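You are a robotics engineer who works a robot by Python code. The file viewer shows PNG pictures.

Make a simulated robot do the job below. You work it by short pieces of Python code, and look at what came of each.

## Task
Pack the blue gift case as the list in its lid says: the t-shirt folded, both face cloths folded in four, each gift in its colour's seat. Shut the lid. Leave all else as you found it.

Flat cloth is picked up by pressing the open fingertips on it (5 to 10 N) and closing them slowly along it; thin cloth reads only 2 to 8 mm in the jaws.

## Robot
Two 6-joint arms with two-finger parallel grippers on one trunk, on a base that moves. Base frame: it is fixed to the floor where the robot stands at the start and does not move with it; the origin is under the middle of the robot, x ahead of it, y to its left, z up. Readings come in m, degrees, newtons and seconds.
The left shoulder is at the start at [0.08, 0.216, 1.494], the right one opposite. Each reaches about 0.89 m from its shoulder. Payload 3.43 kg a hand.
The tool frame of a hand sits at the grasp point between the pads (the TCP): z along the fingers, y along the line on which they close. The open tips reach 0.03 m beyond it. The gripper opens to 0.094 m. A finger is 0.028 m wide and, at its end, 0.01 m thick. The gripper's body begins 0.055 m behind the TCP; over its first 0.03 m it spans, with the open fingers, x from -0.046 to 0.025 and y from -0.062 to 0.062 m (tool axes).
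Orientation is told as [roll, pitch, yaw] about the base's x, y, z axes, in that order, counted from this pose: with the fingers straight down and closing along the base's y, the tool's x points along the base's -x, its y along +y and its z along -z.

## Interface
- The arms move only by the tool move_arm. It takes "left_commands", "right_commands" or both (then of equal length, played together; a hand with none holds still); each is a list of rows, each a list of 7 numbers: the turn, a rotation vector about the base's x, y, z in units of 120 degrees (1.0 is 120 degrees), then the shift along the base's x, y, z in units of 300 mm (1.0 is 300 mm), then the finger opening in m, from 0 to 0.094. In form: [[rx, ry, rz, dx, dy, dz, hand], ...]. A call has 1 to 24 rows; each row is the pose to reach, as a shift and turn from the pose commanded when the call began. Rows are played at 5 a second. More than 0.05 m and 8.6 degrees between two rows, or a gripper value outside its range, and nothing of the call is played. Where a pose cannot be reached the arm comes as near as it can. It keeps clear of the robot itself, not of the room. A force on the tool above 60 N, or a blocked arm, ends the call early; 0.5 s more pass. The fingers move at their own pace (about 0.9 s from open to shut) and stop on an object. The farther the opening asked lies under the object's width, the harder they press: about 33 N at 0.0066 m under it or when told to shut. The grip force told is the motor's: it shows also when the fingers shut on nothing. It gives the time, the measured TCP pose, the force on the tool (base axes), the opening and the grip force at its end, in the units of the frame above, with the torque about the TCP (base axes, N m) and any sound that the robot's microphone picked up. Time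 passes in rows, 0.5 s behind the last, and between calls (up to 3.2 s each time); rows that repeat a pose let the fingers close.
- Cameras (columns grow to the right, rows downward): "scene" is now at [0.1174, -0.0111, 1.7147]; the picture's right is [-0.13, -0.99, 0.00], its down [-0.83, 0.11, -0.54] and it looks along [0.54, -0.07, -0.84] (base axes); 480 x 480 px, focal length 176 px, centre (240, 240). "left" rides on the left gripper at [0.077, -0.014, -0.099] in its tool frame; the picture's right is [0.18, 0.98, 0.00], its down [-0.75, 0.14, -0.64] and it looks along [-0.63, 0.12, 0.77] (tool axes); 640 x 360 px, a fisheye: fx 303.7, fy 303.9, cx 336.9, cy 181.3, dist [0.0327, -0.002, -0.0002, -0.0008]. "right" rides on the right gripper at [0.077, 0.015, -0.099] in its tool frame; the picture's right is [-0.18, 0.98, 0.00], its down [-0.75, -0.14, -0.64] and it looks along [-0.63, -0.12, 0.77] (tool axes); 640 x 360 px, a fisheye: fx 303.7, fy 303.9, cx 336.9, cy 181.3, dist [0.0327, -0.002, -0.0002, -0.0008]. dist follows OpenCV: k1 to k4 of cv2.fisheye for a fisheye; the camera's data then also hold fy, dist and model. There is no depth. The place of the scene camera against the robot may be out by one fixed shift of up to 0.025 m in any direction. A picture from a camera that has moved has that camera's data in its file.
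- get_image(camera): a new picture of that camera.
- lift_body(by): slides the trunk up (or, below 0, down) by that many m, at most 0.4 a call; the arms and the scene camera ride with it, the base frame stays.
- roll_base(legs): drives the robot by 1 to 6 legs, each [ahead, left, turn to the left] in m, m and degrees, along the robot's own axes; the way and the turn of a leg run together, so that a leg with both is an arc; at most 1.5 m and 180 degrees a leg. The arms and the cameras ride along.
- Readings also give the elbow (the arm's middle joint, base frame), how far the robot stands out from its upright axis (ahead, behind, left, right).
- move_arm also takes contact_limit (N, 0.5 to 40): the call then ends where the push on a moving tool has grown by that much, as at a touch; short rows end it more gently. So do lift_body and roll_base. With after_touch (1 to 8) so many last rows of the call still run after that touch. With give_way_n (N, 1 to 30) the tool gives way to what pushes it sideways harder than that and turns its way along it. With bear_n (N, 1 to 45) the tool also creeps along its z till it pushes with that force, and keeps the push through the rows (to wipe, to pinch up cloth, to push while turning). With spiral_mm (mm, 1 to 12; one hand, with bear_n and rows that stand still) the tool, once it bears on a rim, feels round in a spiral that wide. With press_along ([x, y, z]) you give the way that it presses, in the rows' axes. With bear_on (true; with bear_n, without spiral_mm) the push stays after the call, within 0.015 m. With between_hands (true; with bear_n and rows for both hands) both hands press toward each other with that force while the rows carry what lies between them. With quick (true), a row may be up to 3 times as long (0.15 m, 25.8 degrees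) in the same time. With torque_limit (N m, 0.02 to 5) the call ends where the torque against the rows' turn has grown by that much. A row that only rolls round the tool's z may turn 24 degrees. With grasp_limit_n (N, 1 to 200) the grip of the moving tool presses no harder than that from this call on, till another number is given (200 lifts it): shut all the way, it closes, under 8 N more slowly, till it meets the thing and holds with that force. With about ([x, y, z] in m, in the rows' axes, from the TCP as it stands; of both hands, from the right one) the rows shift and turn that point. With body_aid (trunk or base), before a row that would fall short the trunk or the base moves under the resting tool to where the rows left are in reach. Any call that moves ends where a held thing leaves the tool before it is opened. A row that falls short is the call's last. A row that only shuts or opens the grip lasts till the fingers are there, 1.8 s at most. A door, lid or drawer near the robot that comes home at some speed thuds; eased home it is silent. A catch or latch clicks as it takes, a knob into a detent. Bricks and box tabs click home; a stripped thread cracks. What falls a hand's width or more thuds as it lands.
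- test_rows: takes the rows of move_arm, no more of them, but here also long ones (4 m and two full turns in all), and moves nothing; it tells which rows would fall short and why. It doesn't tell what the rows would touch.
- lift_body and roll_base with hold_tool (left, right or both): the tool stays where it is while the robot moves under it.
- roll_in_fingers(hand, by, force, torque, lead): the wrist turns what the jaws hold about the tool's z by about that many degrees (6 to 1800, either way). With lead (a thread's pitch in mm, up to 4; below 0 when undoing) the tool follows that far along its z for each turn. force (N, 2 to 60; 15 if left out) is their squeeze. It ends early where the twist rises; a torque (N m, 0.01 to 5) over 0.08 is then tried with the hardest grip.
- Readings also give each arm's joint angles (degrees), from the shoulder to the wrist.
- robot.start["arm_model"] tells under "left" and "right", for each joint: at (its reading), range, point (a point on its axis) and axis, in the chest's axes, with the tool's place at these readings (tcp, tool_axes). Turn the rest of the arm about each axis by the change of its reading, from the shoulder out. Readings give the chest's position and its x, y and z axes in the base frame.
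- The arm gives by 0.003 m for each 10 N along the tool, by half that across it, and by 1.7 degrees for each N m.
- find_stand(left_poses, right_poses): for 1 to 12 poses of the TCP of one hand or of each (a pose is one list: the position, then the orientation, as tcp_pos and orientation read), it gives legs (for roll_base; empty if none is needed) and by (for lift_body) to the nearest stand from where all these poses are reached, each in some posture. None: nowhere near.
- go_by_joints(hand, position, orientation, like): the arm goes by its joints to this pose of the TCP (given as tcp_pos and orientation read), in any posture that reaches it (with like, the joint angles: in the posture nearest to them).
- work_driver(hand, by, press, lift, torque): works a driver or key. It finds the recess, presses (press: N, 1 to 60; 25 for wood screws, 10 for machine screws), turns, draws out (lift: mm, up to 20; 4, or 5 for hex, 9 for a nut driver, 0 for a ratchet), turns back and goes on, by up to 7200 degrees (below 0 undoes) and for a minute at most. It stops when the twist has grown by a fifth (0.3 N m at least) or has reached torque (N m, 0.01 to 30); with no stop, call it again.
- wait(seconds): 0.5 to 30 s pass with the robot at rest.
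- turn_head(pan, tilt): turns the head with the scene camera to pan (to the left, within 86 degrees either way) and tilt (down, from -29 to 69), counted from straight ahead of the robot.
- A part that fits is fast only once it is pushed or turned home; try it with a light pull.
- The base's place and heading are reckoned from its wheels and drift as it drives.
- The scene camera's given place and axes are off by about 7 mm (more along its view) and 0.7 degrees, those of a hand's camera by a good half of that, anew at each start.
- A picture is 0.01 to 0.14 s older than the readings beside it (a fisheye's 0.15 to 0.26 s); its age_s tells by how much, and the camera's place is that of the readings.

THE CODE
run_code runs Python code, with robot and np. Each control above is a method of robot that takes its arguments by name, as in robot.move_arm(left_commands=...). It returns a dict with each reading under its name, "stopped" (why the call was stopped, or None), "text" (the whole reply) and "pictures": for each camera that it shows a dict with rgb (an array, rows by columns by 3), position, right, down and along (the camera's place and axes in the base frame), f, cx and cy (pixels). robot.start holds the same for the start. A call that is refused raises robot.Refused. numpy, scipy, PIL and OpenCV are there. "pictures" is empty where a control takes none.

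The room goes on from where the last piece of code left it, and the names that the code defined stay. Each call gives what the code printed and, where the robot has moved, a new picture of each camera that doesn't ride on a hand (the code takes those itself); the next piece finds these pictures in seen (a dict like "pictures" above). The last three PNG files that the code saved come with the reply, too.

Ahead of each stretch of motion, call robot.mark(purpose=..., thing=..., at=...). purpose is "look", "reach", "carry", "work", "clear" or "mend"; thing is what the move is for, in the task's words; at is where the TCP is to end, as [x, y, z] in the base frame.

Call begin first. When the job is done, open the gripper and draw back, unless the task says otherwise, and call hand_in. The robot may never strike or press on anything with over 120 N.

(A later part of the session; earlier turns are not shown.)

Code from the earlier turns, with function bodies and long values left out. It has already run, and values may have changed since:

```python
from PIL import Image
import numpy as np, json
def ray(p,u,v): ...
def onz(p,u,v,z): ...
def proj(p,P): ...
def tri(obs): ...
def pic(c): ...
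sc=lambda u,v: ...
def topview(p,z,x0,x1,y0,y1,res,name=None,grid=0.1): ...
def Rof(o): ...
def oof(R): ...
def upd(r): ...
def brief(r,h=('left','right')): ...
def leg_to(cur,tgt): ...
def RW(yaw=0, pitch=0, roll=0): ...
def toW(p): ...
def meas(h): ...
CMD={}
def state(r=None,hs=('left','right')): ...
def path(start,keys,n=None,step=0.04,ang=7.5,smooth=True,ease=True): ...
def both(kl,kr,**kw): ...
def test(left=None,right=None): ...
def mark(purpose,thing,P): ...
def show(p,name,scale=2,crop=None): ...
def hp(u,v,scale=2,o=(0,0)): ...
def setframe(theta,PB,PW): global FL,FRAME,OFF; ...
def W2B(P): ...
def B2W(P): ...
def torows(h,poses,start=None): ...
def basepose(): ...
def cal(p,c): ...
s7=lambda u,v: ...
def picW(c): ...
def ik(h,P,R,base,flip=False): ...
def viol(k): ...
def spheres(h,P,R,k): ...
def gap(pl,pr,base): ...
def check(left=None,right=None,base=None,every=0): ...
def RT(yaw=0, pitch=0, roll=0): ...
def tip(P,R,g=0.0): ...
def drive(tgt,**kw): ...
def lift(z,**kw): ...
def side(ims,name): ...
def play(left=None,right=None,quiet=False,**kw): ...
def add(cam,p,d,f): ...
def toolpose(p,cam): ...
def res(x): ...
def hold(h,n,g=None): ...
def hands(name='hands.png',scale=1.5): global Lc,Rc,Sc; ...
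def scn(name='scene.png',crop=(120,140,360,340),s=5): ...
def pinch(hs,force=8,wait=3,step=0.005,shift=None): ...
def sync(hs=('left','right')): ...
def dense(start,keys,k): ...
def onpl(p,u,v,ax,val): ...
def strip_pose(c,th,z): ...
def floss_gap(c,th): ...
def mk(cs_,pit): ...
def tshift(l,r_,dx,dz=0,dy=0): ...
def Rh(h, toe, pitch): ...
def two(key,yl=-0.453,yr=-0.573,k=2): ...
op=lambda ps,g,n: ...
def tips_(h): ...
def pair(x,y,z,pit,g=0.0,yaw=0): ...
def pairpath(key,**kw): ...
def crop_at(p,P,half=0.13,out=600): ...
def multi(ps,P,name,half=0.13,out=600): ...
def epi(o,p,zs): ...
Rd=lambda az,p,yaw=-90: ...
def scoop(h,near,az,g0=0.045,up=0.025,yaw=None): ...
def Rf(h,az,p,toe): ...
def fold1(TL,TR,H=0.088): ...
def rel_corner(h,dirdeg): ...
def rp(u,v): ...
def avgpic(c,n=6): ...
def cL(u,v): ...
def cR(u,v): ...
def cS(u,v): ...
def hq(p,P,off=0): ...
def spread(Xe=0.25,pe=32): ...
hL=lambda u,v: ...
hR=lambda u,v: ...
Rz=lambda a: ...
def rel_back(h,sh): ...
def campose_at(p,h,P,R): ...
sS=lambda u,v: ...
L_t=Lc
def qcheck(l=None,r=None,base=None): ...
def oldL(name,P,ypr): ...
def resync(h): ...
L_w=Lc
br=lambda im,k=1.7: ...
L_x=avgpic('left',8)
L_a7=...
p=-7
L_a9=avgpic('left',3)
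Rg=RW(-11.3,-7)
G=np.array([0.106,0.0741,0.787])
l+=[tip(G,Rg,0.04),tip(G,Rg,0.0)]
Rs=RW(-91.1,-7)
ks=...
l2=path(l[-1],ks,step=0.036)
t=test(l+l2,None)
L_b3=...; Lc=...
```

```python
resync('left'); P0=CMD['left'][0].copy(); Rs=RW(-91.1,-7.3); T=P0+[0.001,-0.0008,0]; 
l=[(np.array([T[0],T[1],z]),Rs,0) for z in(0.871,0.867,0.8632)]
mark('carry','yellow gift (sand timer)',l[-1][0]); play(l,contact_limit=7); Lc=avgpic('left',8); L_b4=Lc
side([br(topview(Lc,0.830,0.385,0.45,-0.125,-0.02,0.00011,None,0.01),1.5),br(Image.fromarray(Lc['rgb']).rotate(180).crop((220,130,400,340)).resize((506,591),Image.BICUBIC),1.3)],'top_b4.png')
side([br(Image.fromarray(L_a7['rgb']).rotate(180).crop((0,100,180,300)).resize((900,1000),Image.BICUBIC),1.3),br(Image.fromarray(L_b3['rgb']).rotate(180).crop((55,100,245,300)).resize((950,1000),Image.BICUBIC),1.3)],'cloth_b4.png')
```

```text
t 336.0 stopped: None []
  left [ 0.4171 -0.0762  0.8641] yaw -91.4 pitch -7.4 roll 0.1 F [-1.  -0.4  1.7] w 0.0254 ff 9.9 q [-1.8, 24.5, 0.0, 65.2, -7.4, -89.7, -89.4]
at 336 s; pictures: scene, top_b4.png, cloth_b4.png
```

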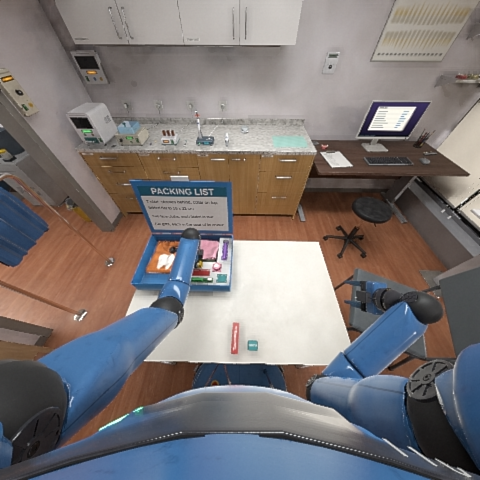

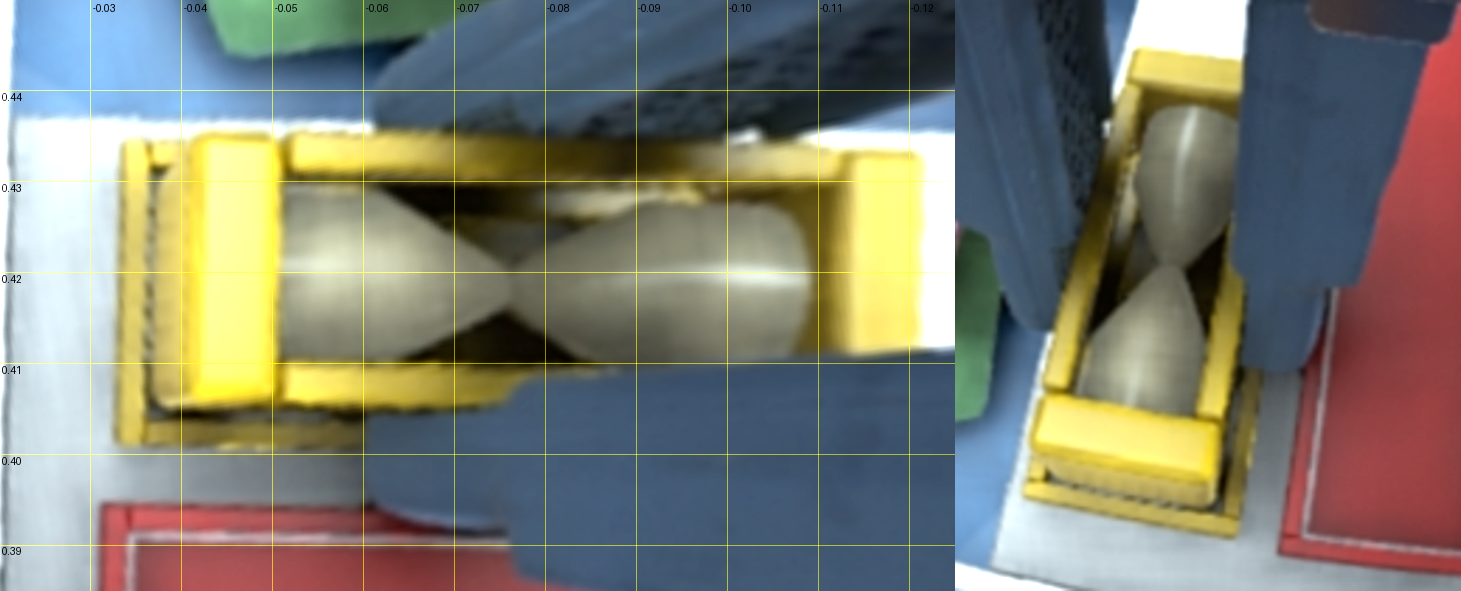

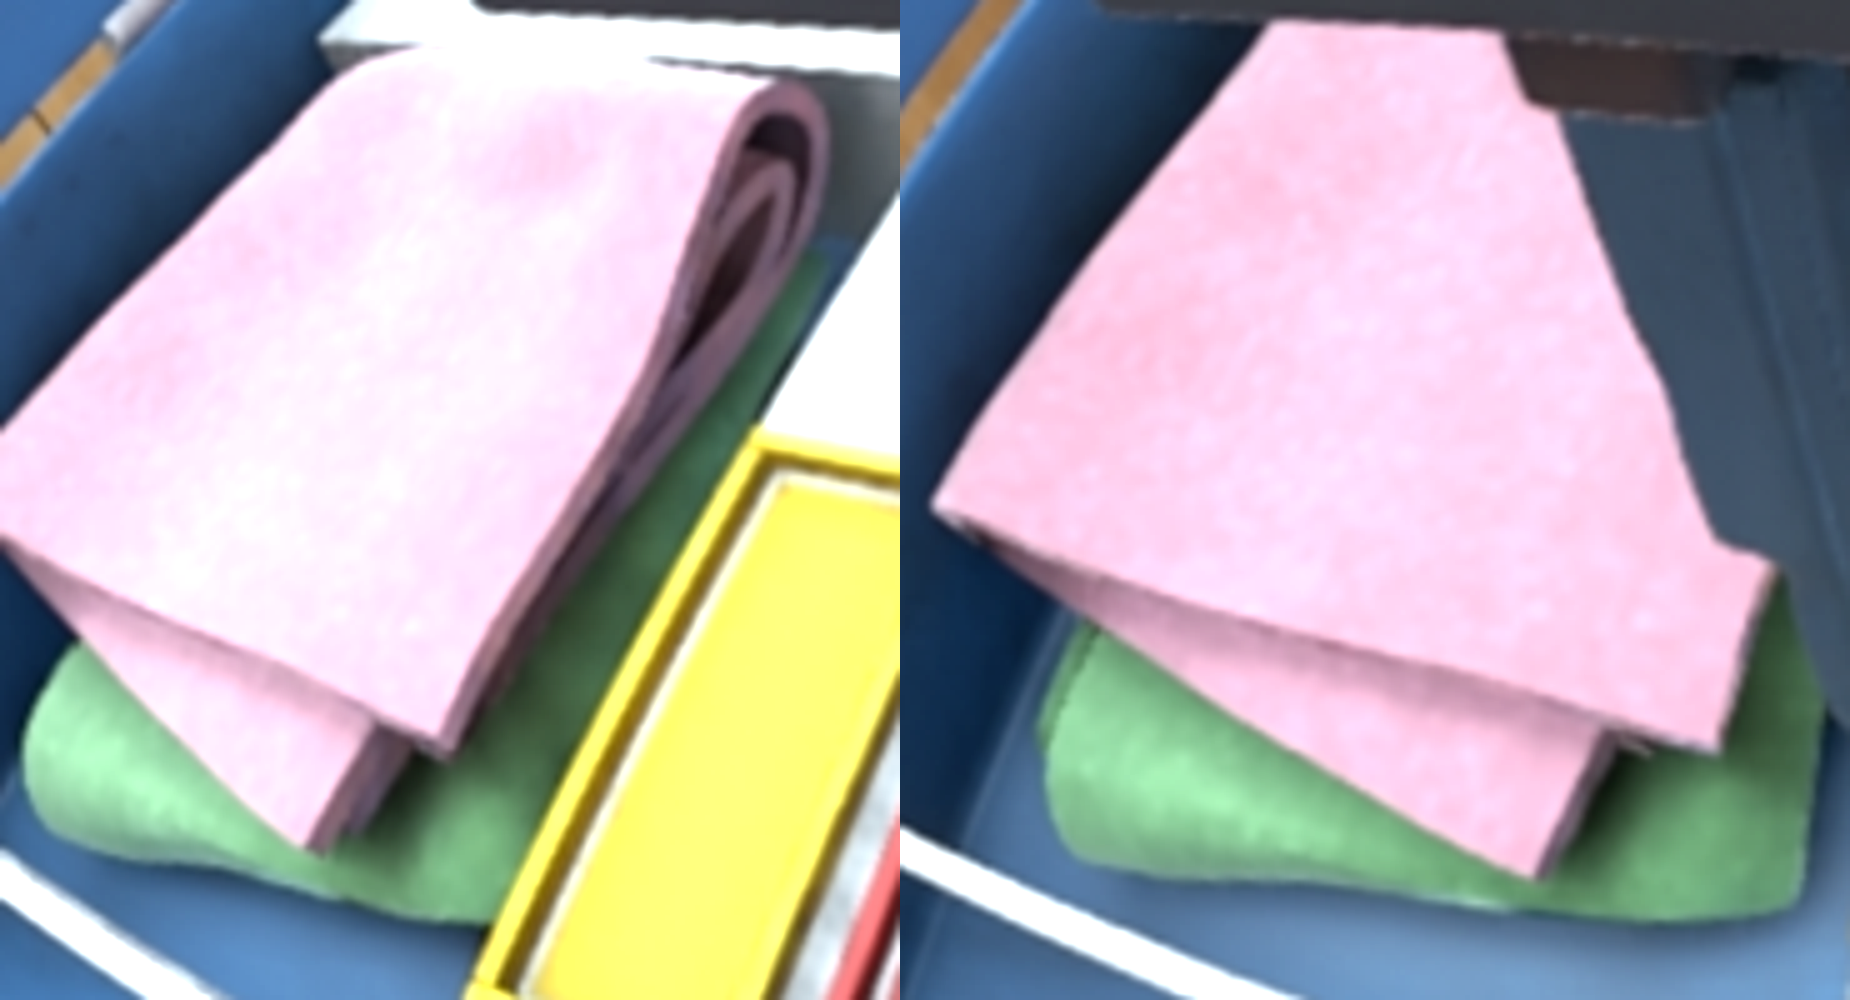

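```python
c1=lambda u,v:(L_a7,*rp(0+(u+0.5)/5-0.5,100+(v+0.5)/5-0.5)); c2=lambda u,v:(L_b3,*rp(55+(u-900+0.5)/5-0.5,100+(v+0.5)/5-0.5))
A=tri([c1(310,850),c2(1535,878),(L_w,*hL(66,354))]); B=tri([c1(447,750),c2(1718,750),(L_w,*hL(60,392))])
print('lower',A,'upper',B,'gap',np.linalg.norm(A[0]-B[0]),np.linalg.norm((A[0]-B[0])[:2]))
print('far left',tri([c2(935,503),(L_w,*hL(173,187)),(L_t,*hL(383,191))]))
print('crease near top',tri([c1(790,78),(L_t,*hL(510,358)),(L_x,*hL(447,297))]))
```

```text
lower (array([ 0.4787, -0.0443,  0.8163]), array([0.002 , 0.0006, 0.0015])) upper (array([ 0.4593, -0.0616,  0.8223]), array([0.0022, 0.0004, 0.0019])) gap 0.02667676891979239 0.02599326835932721
far left (array([ 0.5763, -0.0651,  0.8364]), array([0.0012, 0.0006, 0.0013]))
crease near top (array([ 0.4547, -0.1635,  0.8408]), array([0.004 , 0.0042, 0.0018]))
at 336 s; pictures: none, as the robot has not moved
```

```python
resync('left'); s=tips_('left')+[0,0,-0.0005]; R0=CMD['left'][1]
l=[tip(s,R0,0.033),tip(s,R0,0.033),tip(s+[0,0,0.01],R0,0.034),tip(s+[0,0,0.026],R0,0.036),tip(s+[-0.002,-0.002,0.044],R0,0.048)]
l2=path(l[-1],[tip((0.35,-0.12,0.90),RW(-72,-3),0.05),tip((0.23,-0.22,0.89),RW(-32,-1),0.05),tip((0.135,-0.28,0.855),RW(-6,0),0.05),tip((0.118,-0.285,0.828),RW(-2.5,0),0.05)],step=0.04)
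g=[tip((0.125,-0.285,z),RW(-2.5,0),0.046) for z in(0.805,0.787)]
print(len(l2),check(l+l2+g,None)); t=test(l+l2+g,None); print(t)
if 'every row is in reach' in t:
    mark('clear','yellow gift (sand timer)',l[-1][0]); play(l); L_b5=avgpic('left',3)
    mark('reach','red gift (toothpaste)',(0.125,-0.285,0.818)); play(l2); hands('hands_b6.png'); Lc=avgpic('left',6); L_b6=Lc
    side([br(topview(Lc,z,0.02,0.17,-0.39,-0.26,0.00018,None,0.01),1.2) for z in(0.804,)]+[br(Image.fromarray(L_b5['rgb']).rotate(180).crop((200,100,440,360)).resize((769,833),Image.BICUBIC),1.3)],'top_b6.png')
```

```text
worst violation L -2.7 R -5.8, gap 0.183
13 [np.float64(-2.6616638794109235), np.float64(-5.827849249033662), np.float64(0.18316001870942086)]
every row is in reach
t 337.8 stopped: None []
  left [ 0.4152 -0.0783  0.9064] yaw -91.4 pitch -7.4 roll 0.1 F [ 1.7 -0.2 -1.1] w 0.0484 ff 0.0 q [-2.1, 23.7, 0.0, 74.2, -7.5, -97.8, -90.3]
t 340.9 stopped: None []
  left [ 0.1174 -0.2848  0.857 ] yaw -2.4 pitch 0.4 roll -0.1 F [-1.9 -0.7  0. ] w 0.0484 ff 0.2 q [-44.7, -11.8, 0.0, 109.2, -0.2, -97.0, 42.3]
at 341 s; pictures: scene, hands_b6.png, top_b6.png
```

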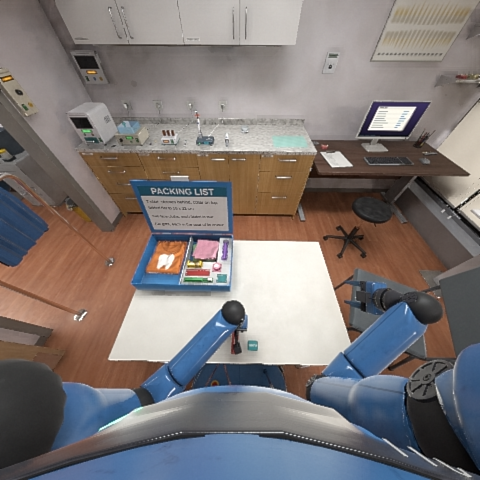

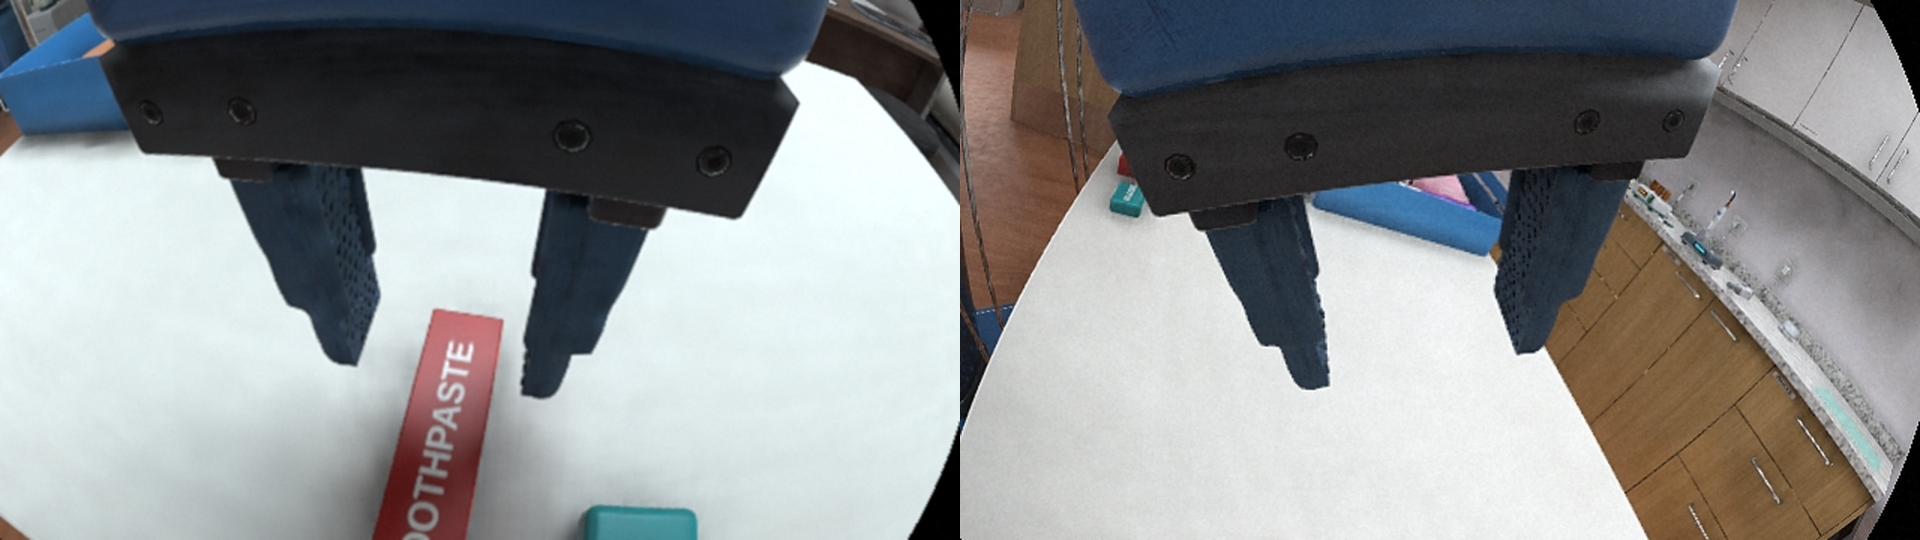

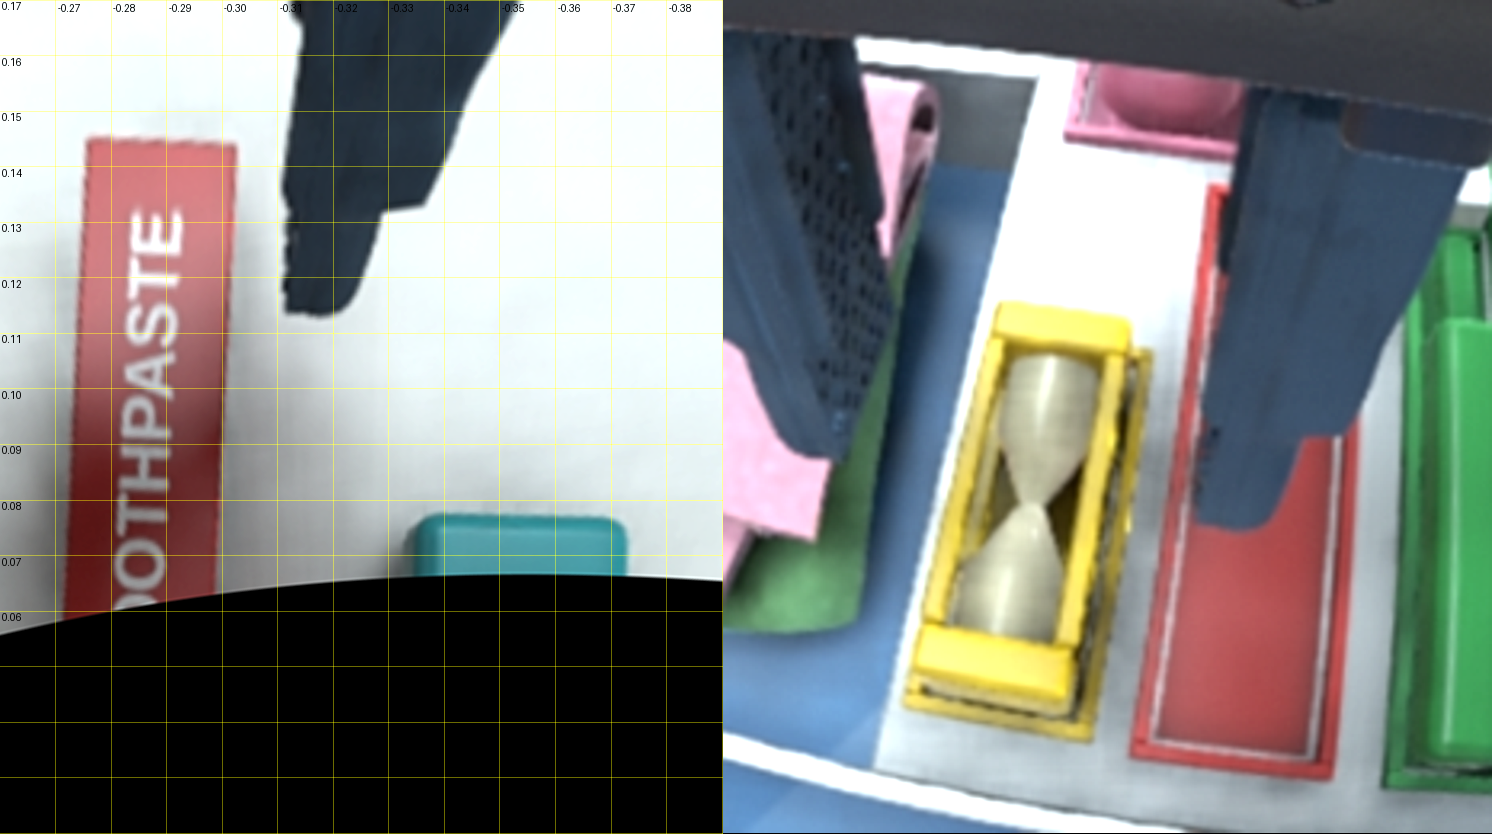

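```python
resync('left'); Rg=RT(-2.7); G=np.array([0.1215,-0.2881,0.788])
l=path(CMD['left'],[tip(G,Rg,0.042)],n=4); l+=[tip(G,Rg,0.042),tip(G,Rg,0.0)]
Rs=RT(-91.1)
ks=[tip(G+[0.004,0.002,0.035],RT(-4)),tip((0.17,-0.262,0.87),RT(-20,1)),tip((0.27,-0.195,0.897),RT(-55,1)),tip((0.35,-0.14,0.89),RT(-85,0)),tip((0.375,-0.1245,0.868),Rs),tip((0.375,-0.1245,0.848),Rs)]
l2=path(l[-1],ks,step=0.035)
print(len(l2),check(l+l2,None)); t=test(l+l2,None); print(t)
if 'every row is in reach' in t:
    mark('reach','red gift (toothpaste)',l[-1][0]); play(l,grasp_limit_n=20); L_b7=avgpic('left',4); z_b7=meas('left')[0][2]
    mark('carry','red gift (toothpaste)',(0.375,-0.1245,0.864)); play(l2); hands('hands_b8.png'); Lc=avgpic('left',8); L_b8=Lc
    dz=meas('left')[0][2]-z_b7; print(dz)
    side([br(topview(p,z,0.10,0.16,-0.31,-0.265,0.0001,None,0.01),1.2) for p in(L_b6,L_b7) for z in(0.800,0.806)],'top_b7.png')
    ims=[br(topview(Lc,z,0.345,0.41,-0.175,-0.05,0.00013,None,0.01),1.5) for z in(0.830,0.804+dz)]; side(ims,'top_b8.png')
```

```text
worst violation L -4.2 R -5.8, gap 0.186
14 [np.float64(-4.244756268943675), np.float64(-5.756482593014979), np.float64(0.18553755267290264)]
every row is in reach
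t 343.1 stopped: None []
  left [ 0.1218 -0.2881  0.8183] yaw -2.9 pitch -0.2 roll 0.0 F [-0.2  0.1  1.8] w 0.0272 ff 18.5 q [-44.2, -10.3, 0.0, 101.0, 0.2, -90.7, 41.4]
t 346.4 stopped: None []
  left [ 0.3758 -0.1246  0.8776] yaw -91.0 pitch -0.0 roll 0.0 F [ 0.4 -0.3 -0.7] w 0.0272 ff 18.5 q [-4.7, 17.2, 0.0, 79.1, 0.0, -96.3, -86.2]
0.05930000000000002
at 346 s; pictures: scene, hands_b8.png, top_b7.png, top_b8.png
```

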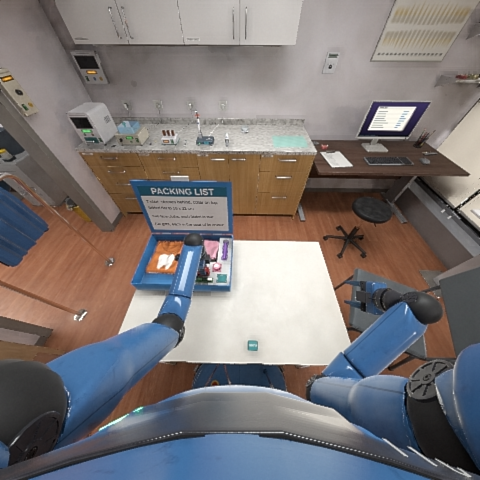

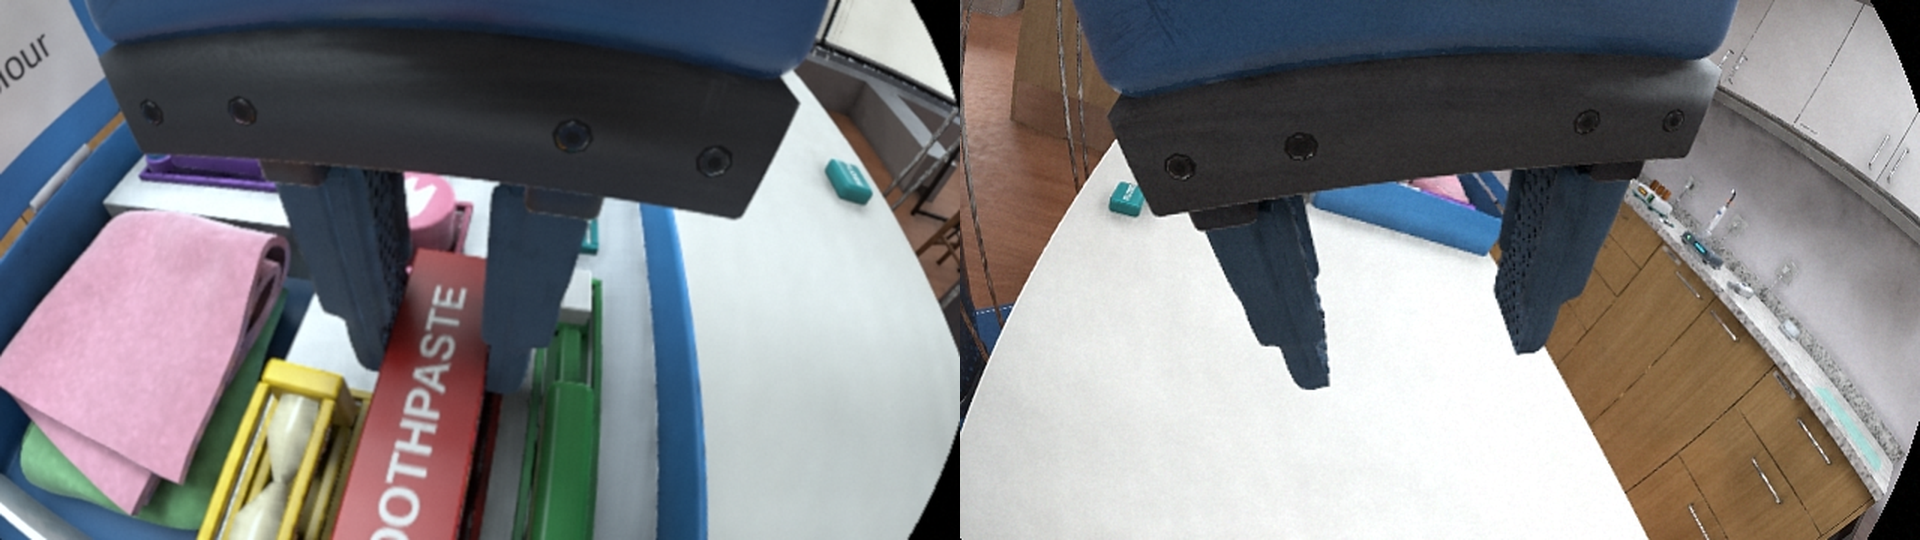

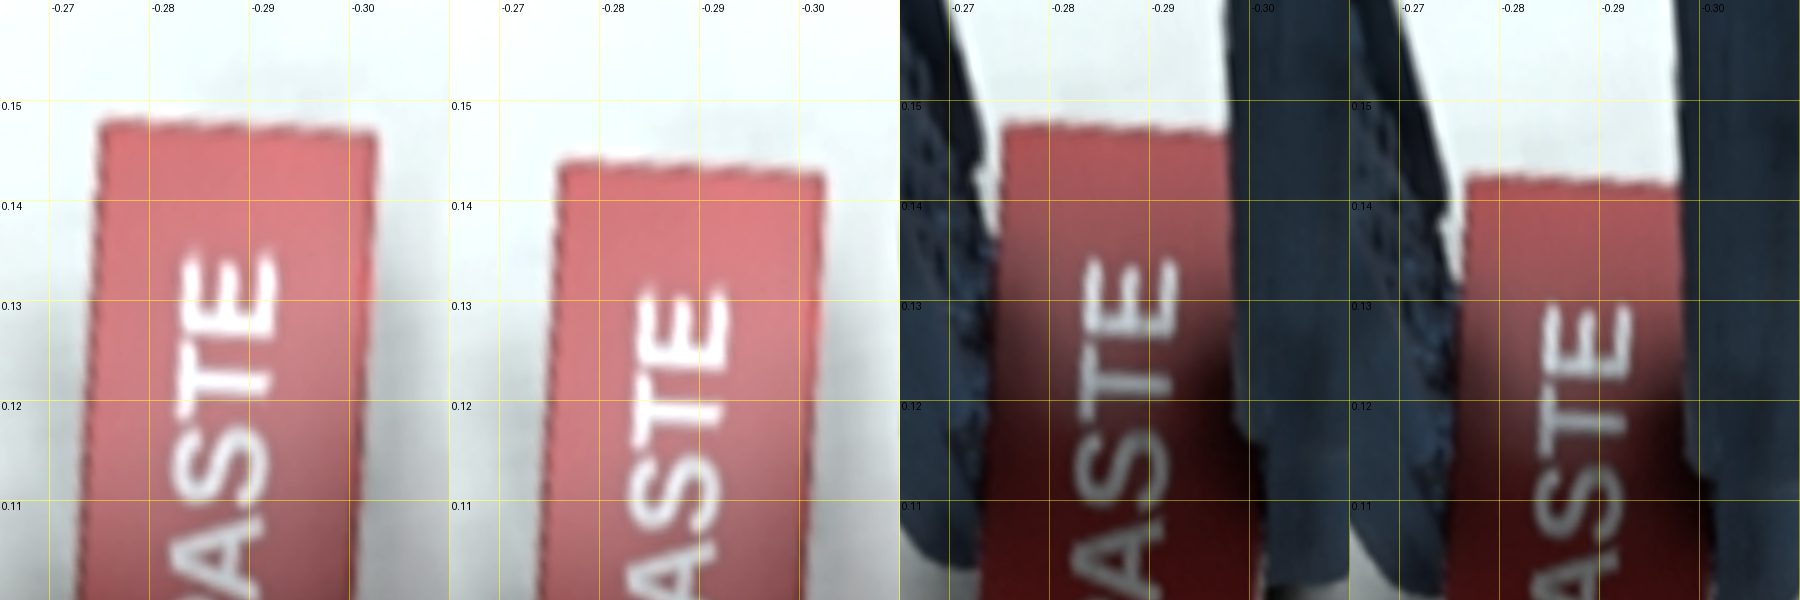

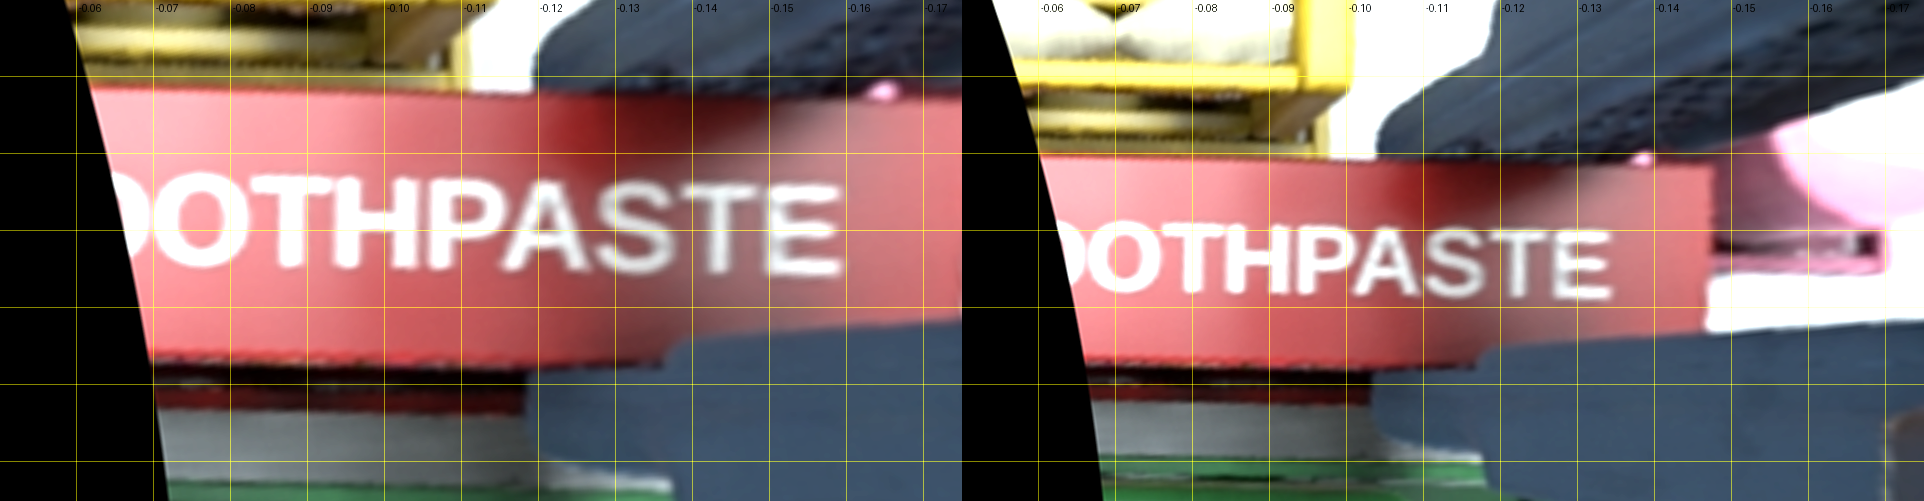

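```python
resync('left'); T=np.array([0.3742,-0.122])
l=[(np.array([T[0],T[1],z]),Rs,0) for z in(0.873,0.868,0.864)]
mark('carry','red gift (toothpaste)',l[-1][0]); play(l,contact_limit=7); Lc=avgpic('left',8); L_b9=Lc; dz=meas('left')[0][2]-z_b7
side([br(topview(Lc,z,0.345,0.41,-0.175,-0.05,0.00013,None,0.01),1.5) for z in(0.830,0.801+dz)],'top_b9.png')
br(Image.fromarray(Lc['rgb']).rotate(180).crop((50,80,250,150)).resize((1600,560),Image.BICUBIC),1.5).save('mirror_b9.png')
```

```text
t 347.5 stopped: None []
  left [ 0.3742 -0.1224  0.8662] yaw -91.1 pitch -0.9 roll -0.0 F [-0.4 -1.5  4.8] w 0.0272 ff 18.8 q [-4.8, 17.0, 0.0, 77.2, -0.9, -94.3, -86.2]
at 347 s; pictures: scene, top_b9.png, mirror_b9.png
```

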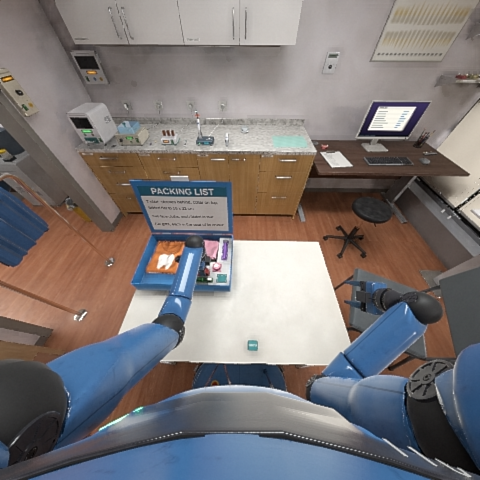

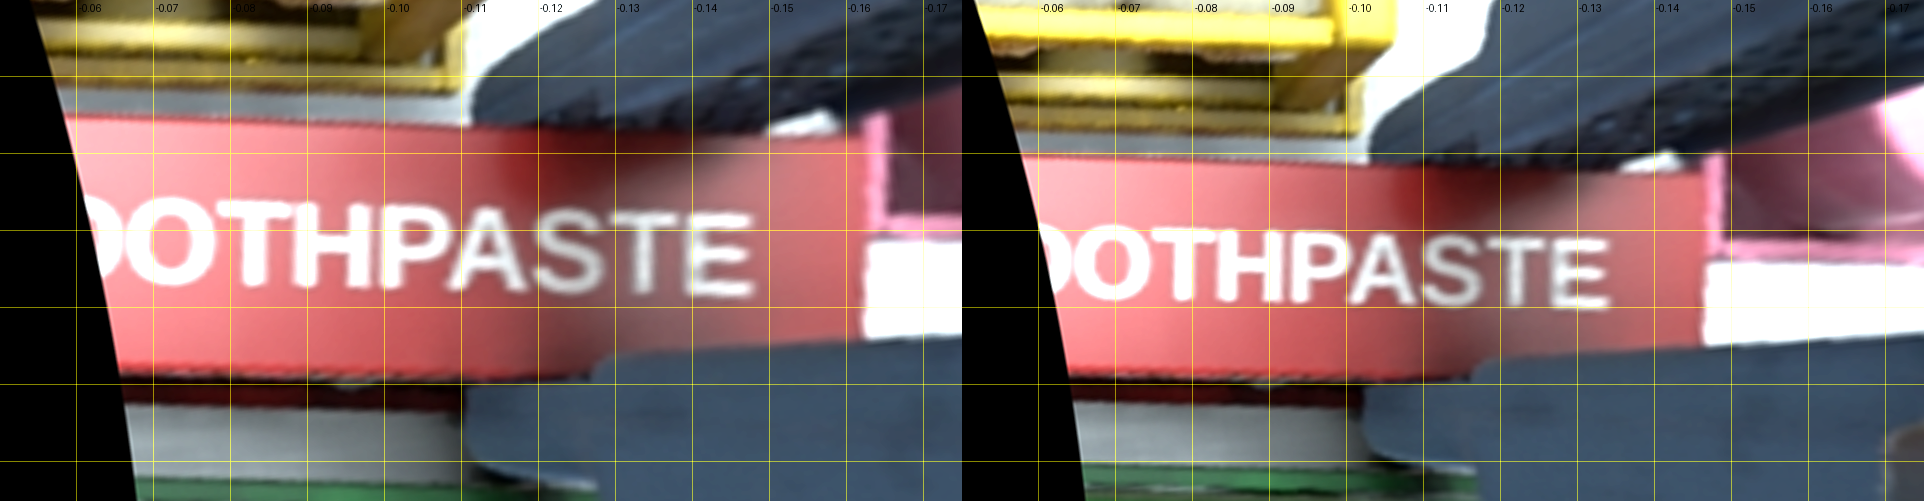

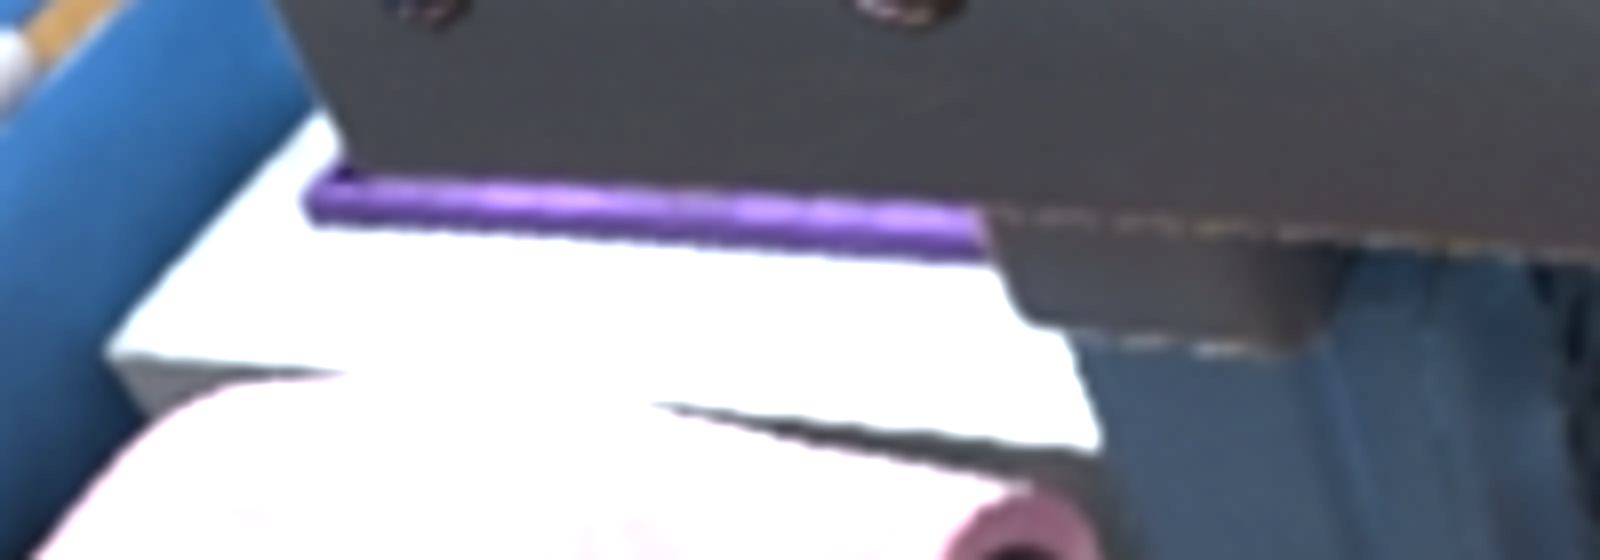

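```python
Rs2=RT(-90.7); T=np.array([0.3738,-0.1237])
l=[(np.array([0.374,-0.1228,0.868]),Rs2,0)]+[(np.array([T[0],T[1],z]),Rs2,0) for z in(0.8685,0.8662,0.8642)]
mark('mend','red gift (toothpaste)',l[-1][0]); r=play(l,contact_limit=7); print(r['text'][:700]); Lc=avgpic('left',8); L_c1=Lc; dz=meas('left')[0][2]-z_b7
side([br(topview(Lc,z,0.345,0.41,-0.175,-0.05,0.00013,None,0.01),1.5) for z in(0.830,0.801+dz)],'top_c1.png')
br(Image.fromarray(L_b8['rgb']).rotate(180).crop((50,80,250,150)).resize((1600,560),Image.BICUBIC),1.3).save('mirror_b8.png')
```

```text
t 348.6 stopped: None []
  left [ 0.3737 -0.1243  0.8662] yaw -90.6 pitch -0.8 roll 0.0 F [-1.   2.9  5.2] w 0.0272 ff 18.9 q [-5.0, 16.9, 0.0, 77.4, -0.7, -94.3, -85.6]
t: 348.6
left_tcp_pos: [0.884, 0.1266, 0.8662]
left_orientation: [0.0, 0.8, 85.5]
left_wrist_force: [0.8, -3.0, 5.2]
left_torque: [0.22, 0.11, 0.13]
left_grip_width: 0.0272
left_finger_force: 18.9
left_joint angles: [-5.0, 16.9, 0.0, 77.4, -0.7, -94.3, -85.6]
left_elbow: [1.2, 0.079, 1.084]
right_tcp_pos: [1.1018, 0.7019, 1.0198]
right_orientation: [-30.0, -10.1, -93.6]
right_wrist_force: [2.4, 1.7, -1.6]
right_torque: [-0.06, 0.3, 0.23]
right_grip_width: 0.0592
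right_finger_force: 0.1
right_joint angles: [51.8, -5.7, 0.0, 128.1, 30.7, -107.4, -126.1]
right_elbow: [1.368, 0.488, 1.056]
left joints allow a turn about the tool's z of: [80.0, -250.0]
trunk travel left (down, up): [-0.752, 0.088
at 349 s; pictures: scene, top_c1.png, mirror_b8.png
```

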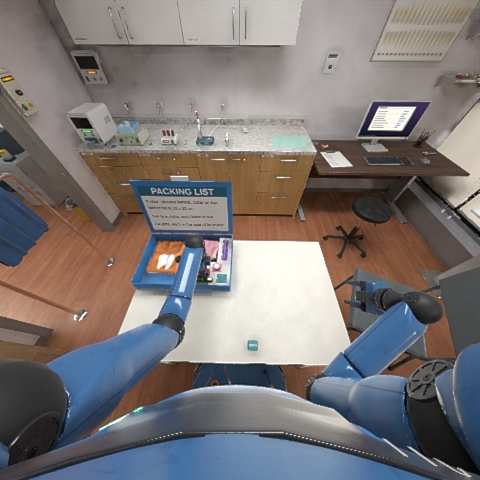

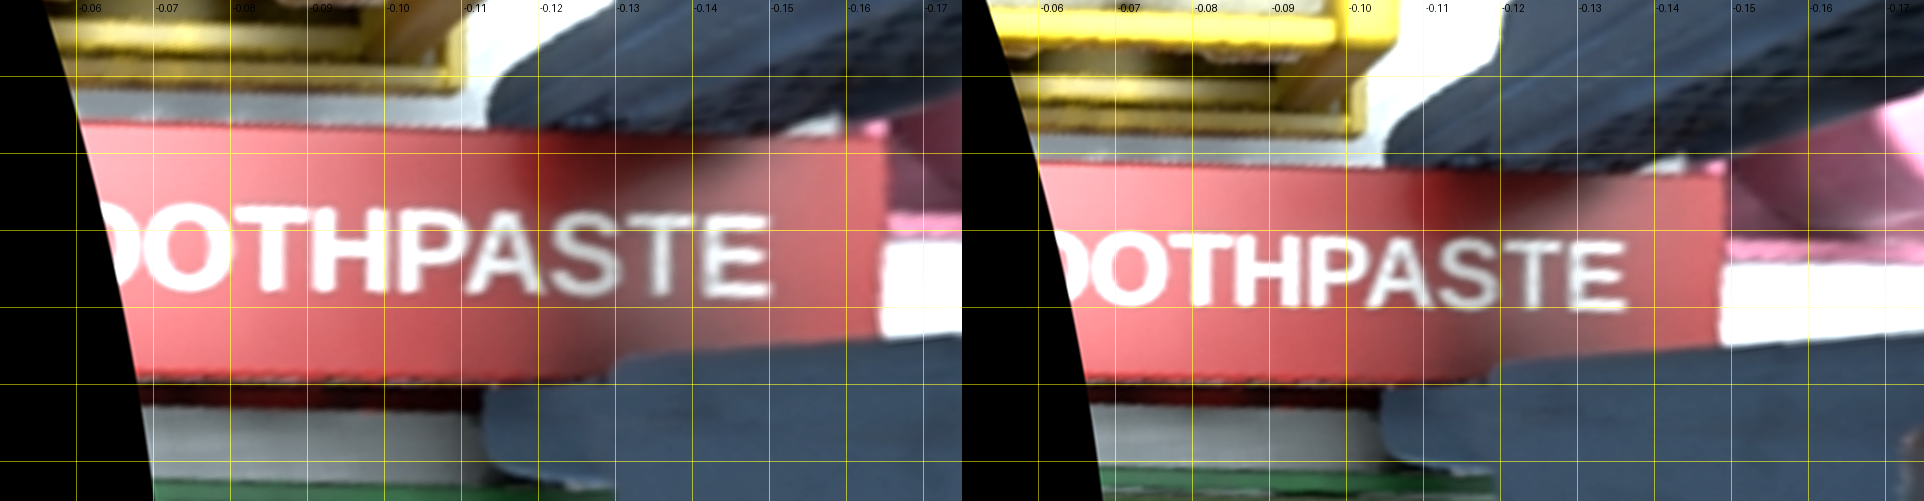

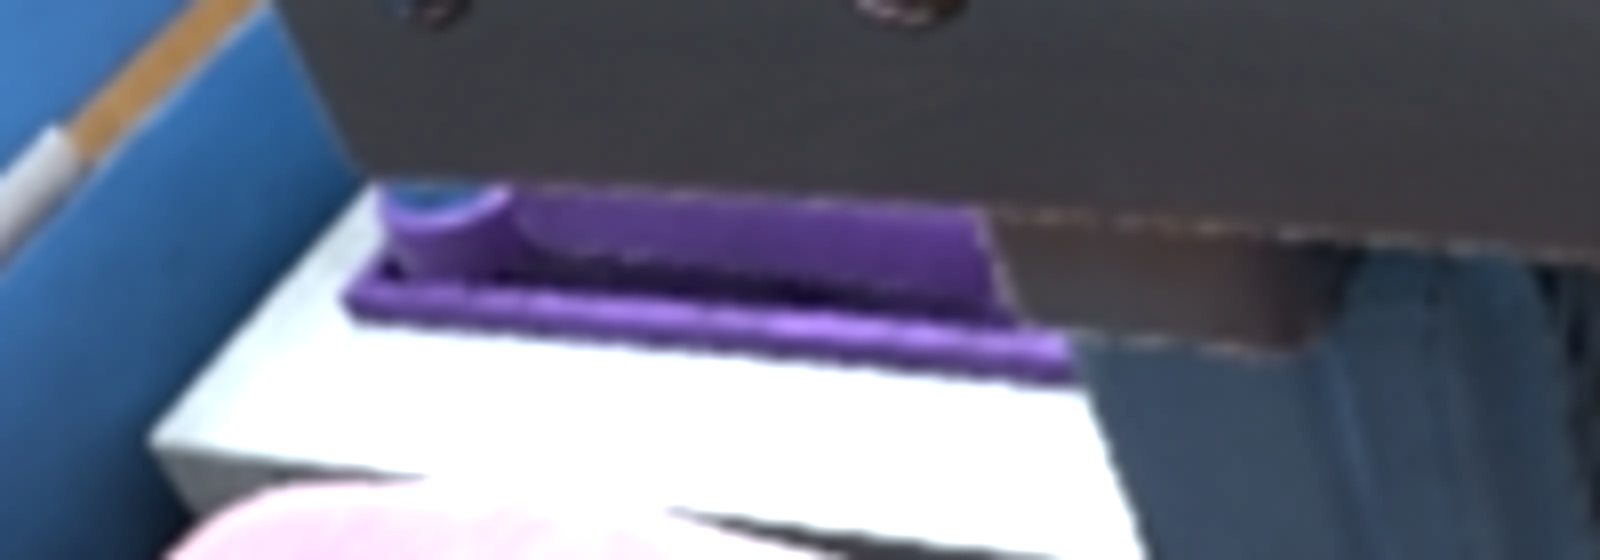

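```python
resync('left'); s=tips_('left'); R0=CMD['left'][1]
l=[tip(s,R0,0.034),tip(s,R0,0.034),tip(s+[0,0,0.01],R0,0.034),tip(s+[0,0.002,0.026],R0,0.036),tip(s+[0,0.012,0.044],R0,0.048),tip(s+[-0.002,0.034,0.056],R0,0.06)]
print(check(l,None)); mark('clear','red gift (toothpaste)',l[-1][0]); play(l); hands('hands_c2.png'); Lc=avgpic('left',8); L_c2=Lc
side([br(topview(Lc,z,0.31,0.44,-0.18,-0.02,0.00017,None,0.01),1.3) for z in(0.830,0.848)],'top_c2.png')
```

```text
worst violation L -8.6 R -5.8, gap 0.310
[np.float64(-8.583666302878456), np.float64(-5.829955088105976), np.float64(0.3098486509412336)]
t 350.7 stopped: None []
  left [ 0.3712 -0.0892  0.9205] yaw -90.7 pitch -0.2 roll 0.2 F [ 1.1 -0.7  0.1] w 0.0602 ff 0.0 q [-0.5, 16.5, 0.0, 87.9, -0.2, -104.2, -90.2]
at 351 s; pictures: scene, hands_c2.png, top_c2.png
```

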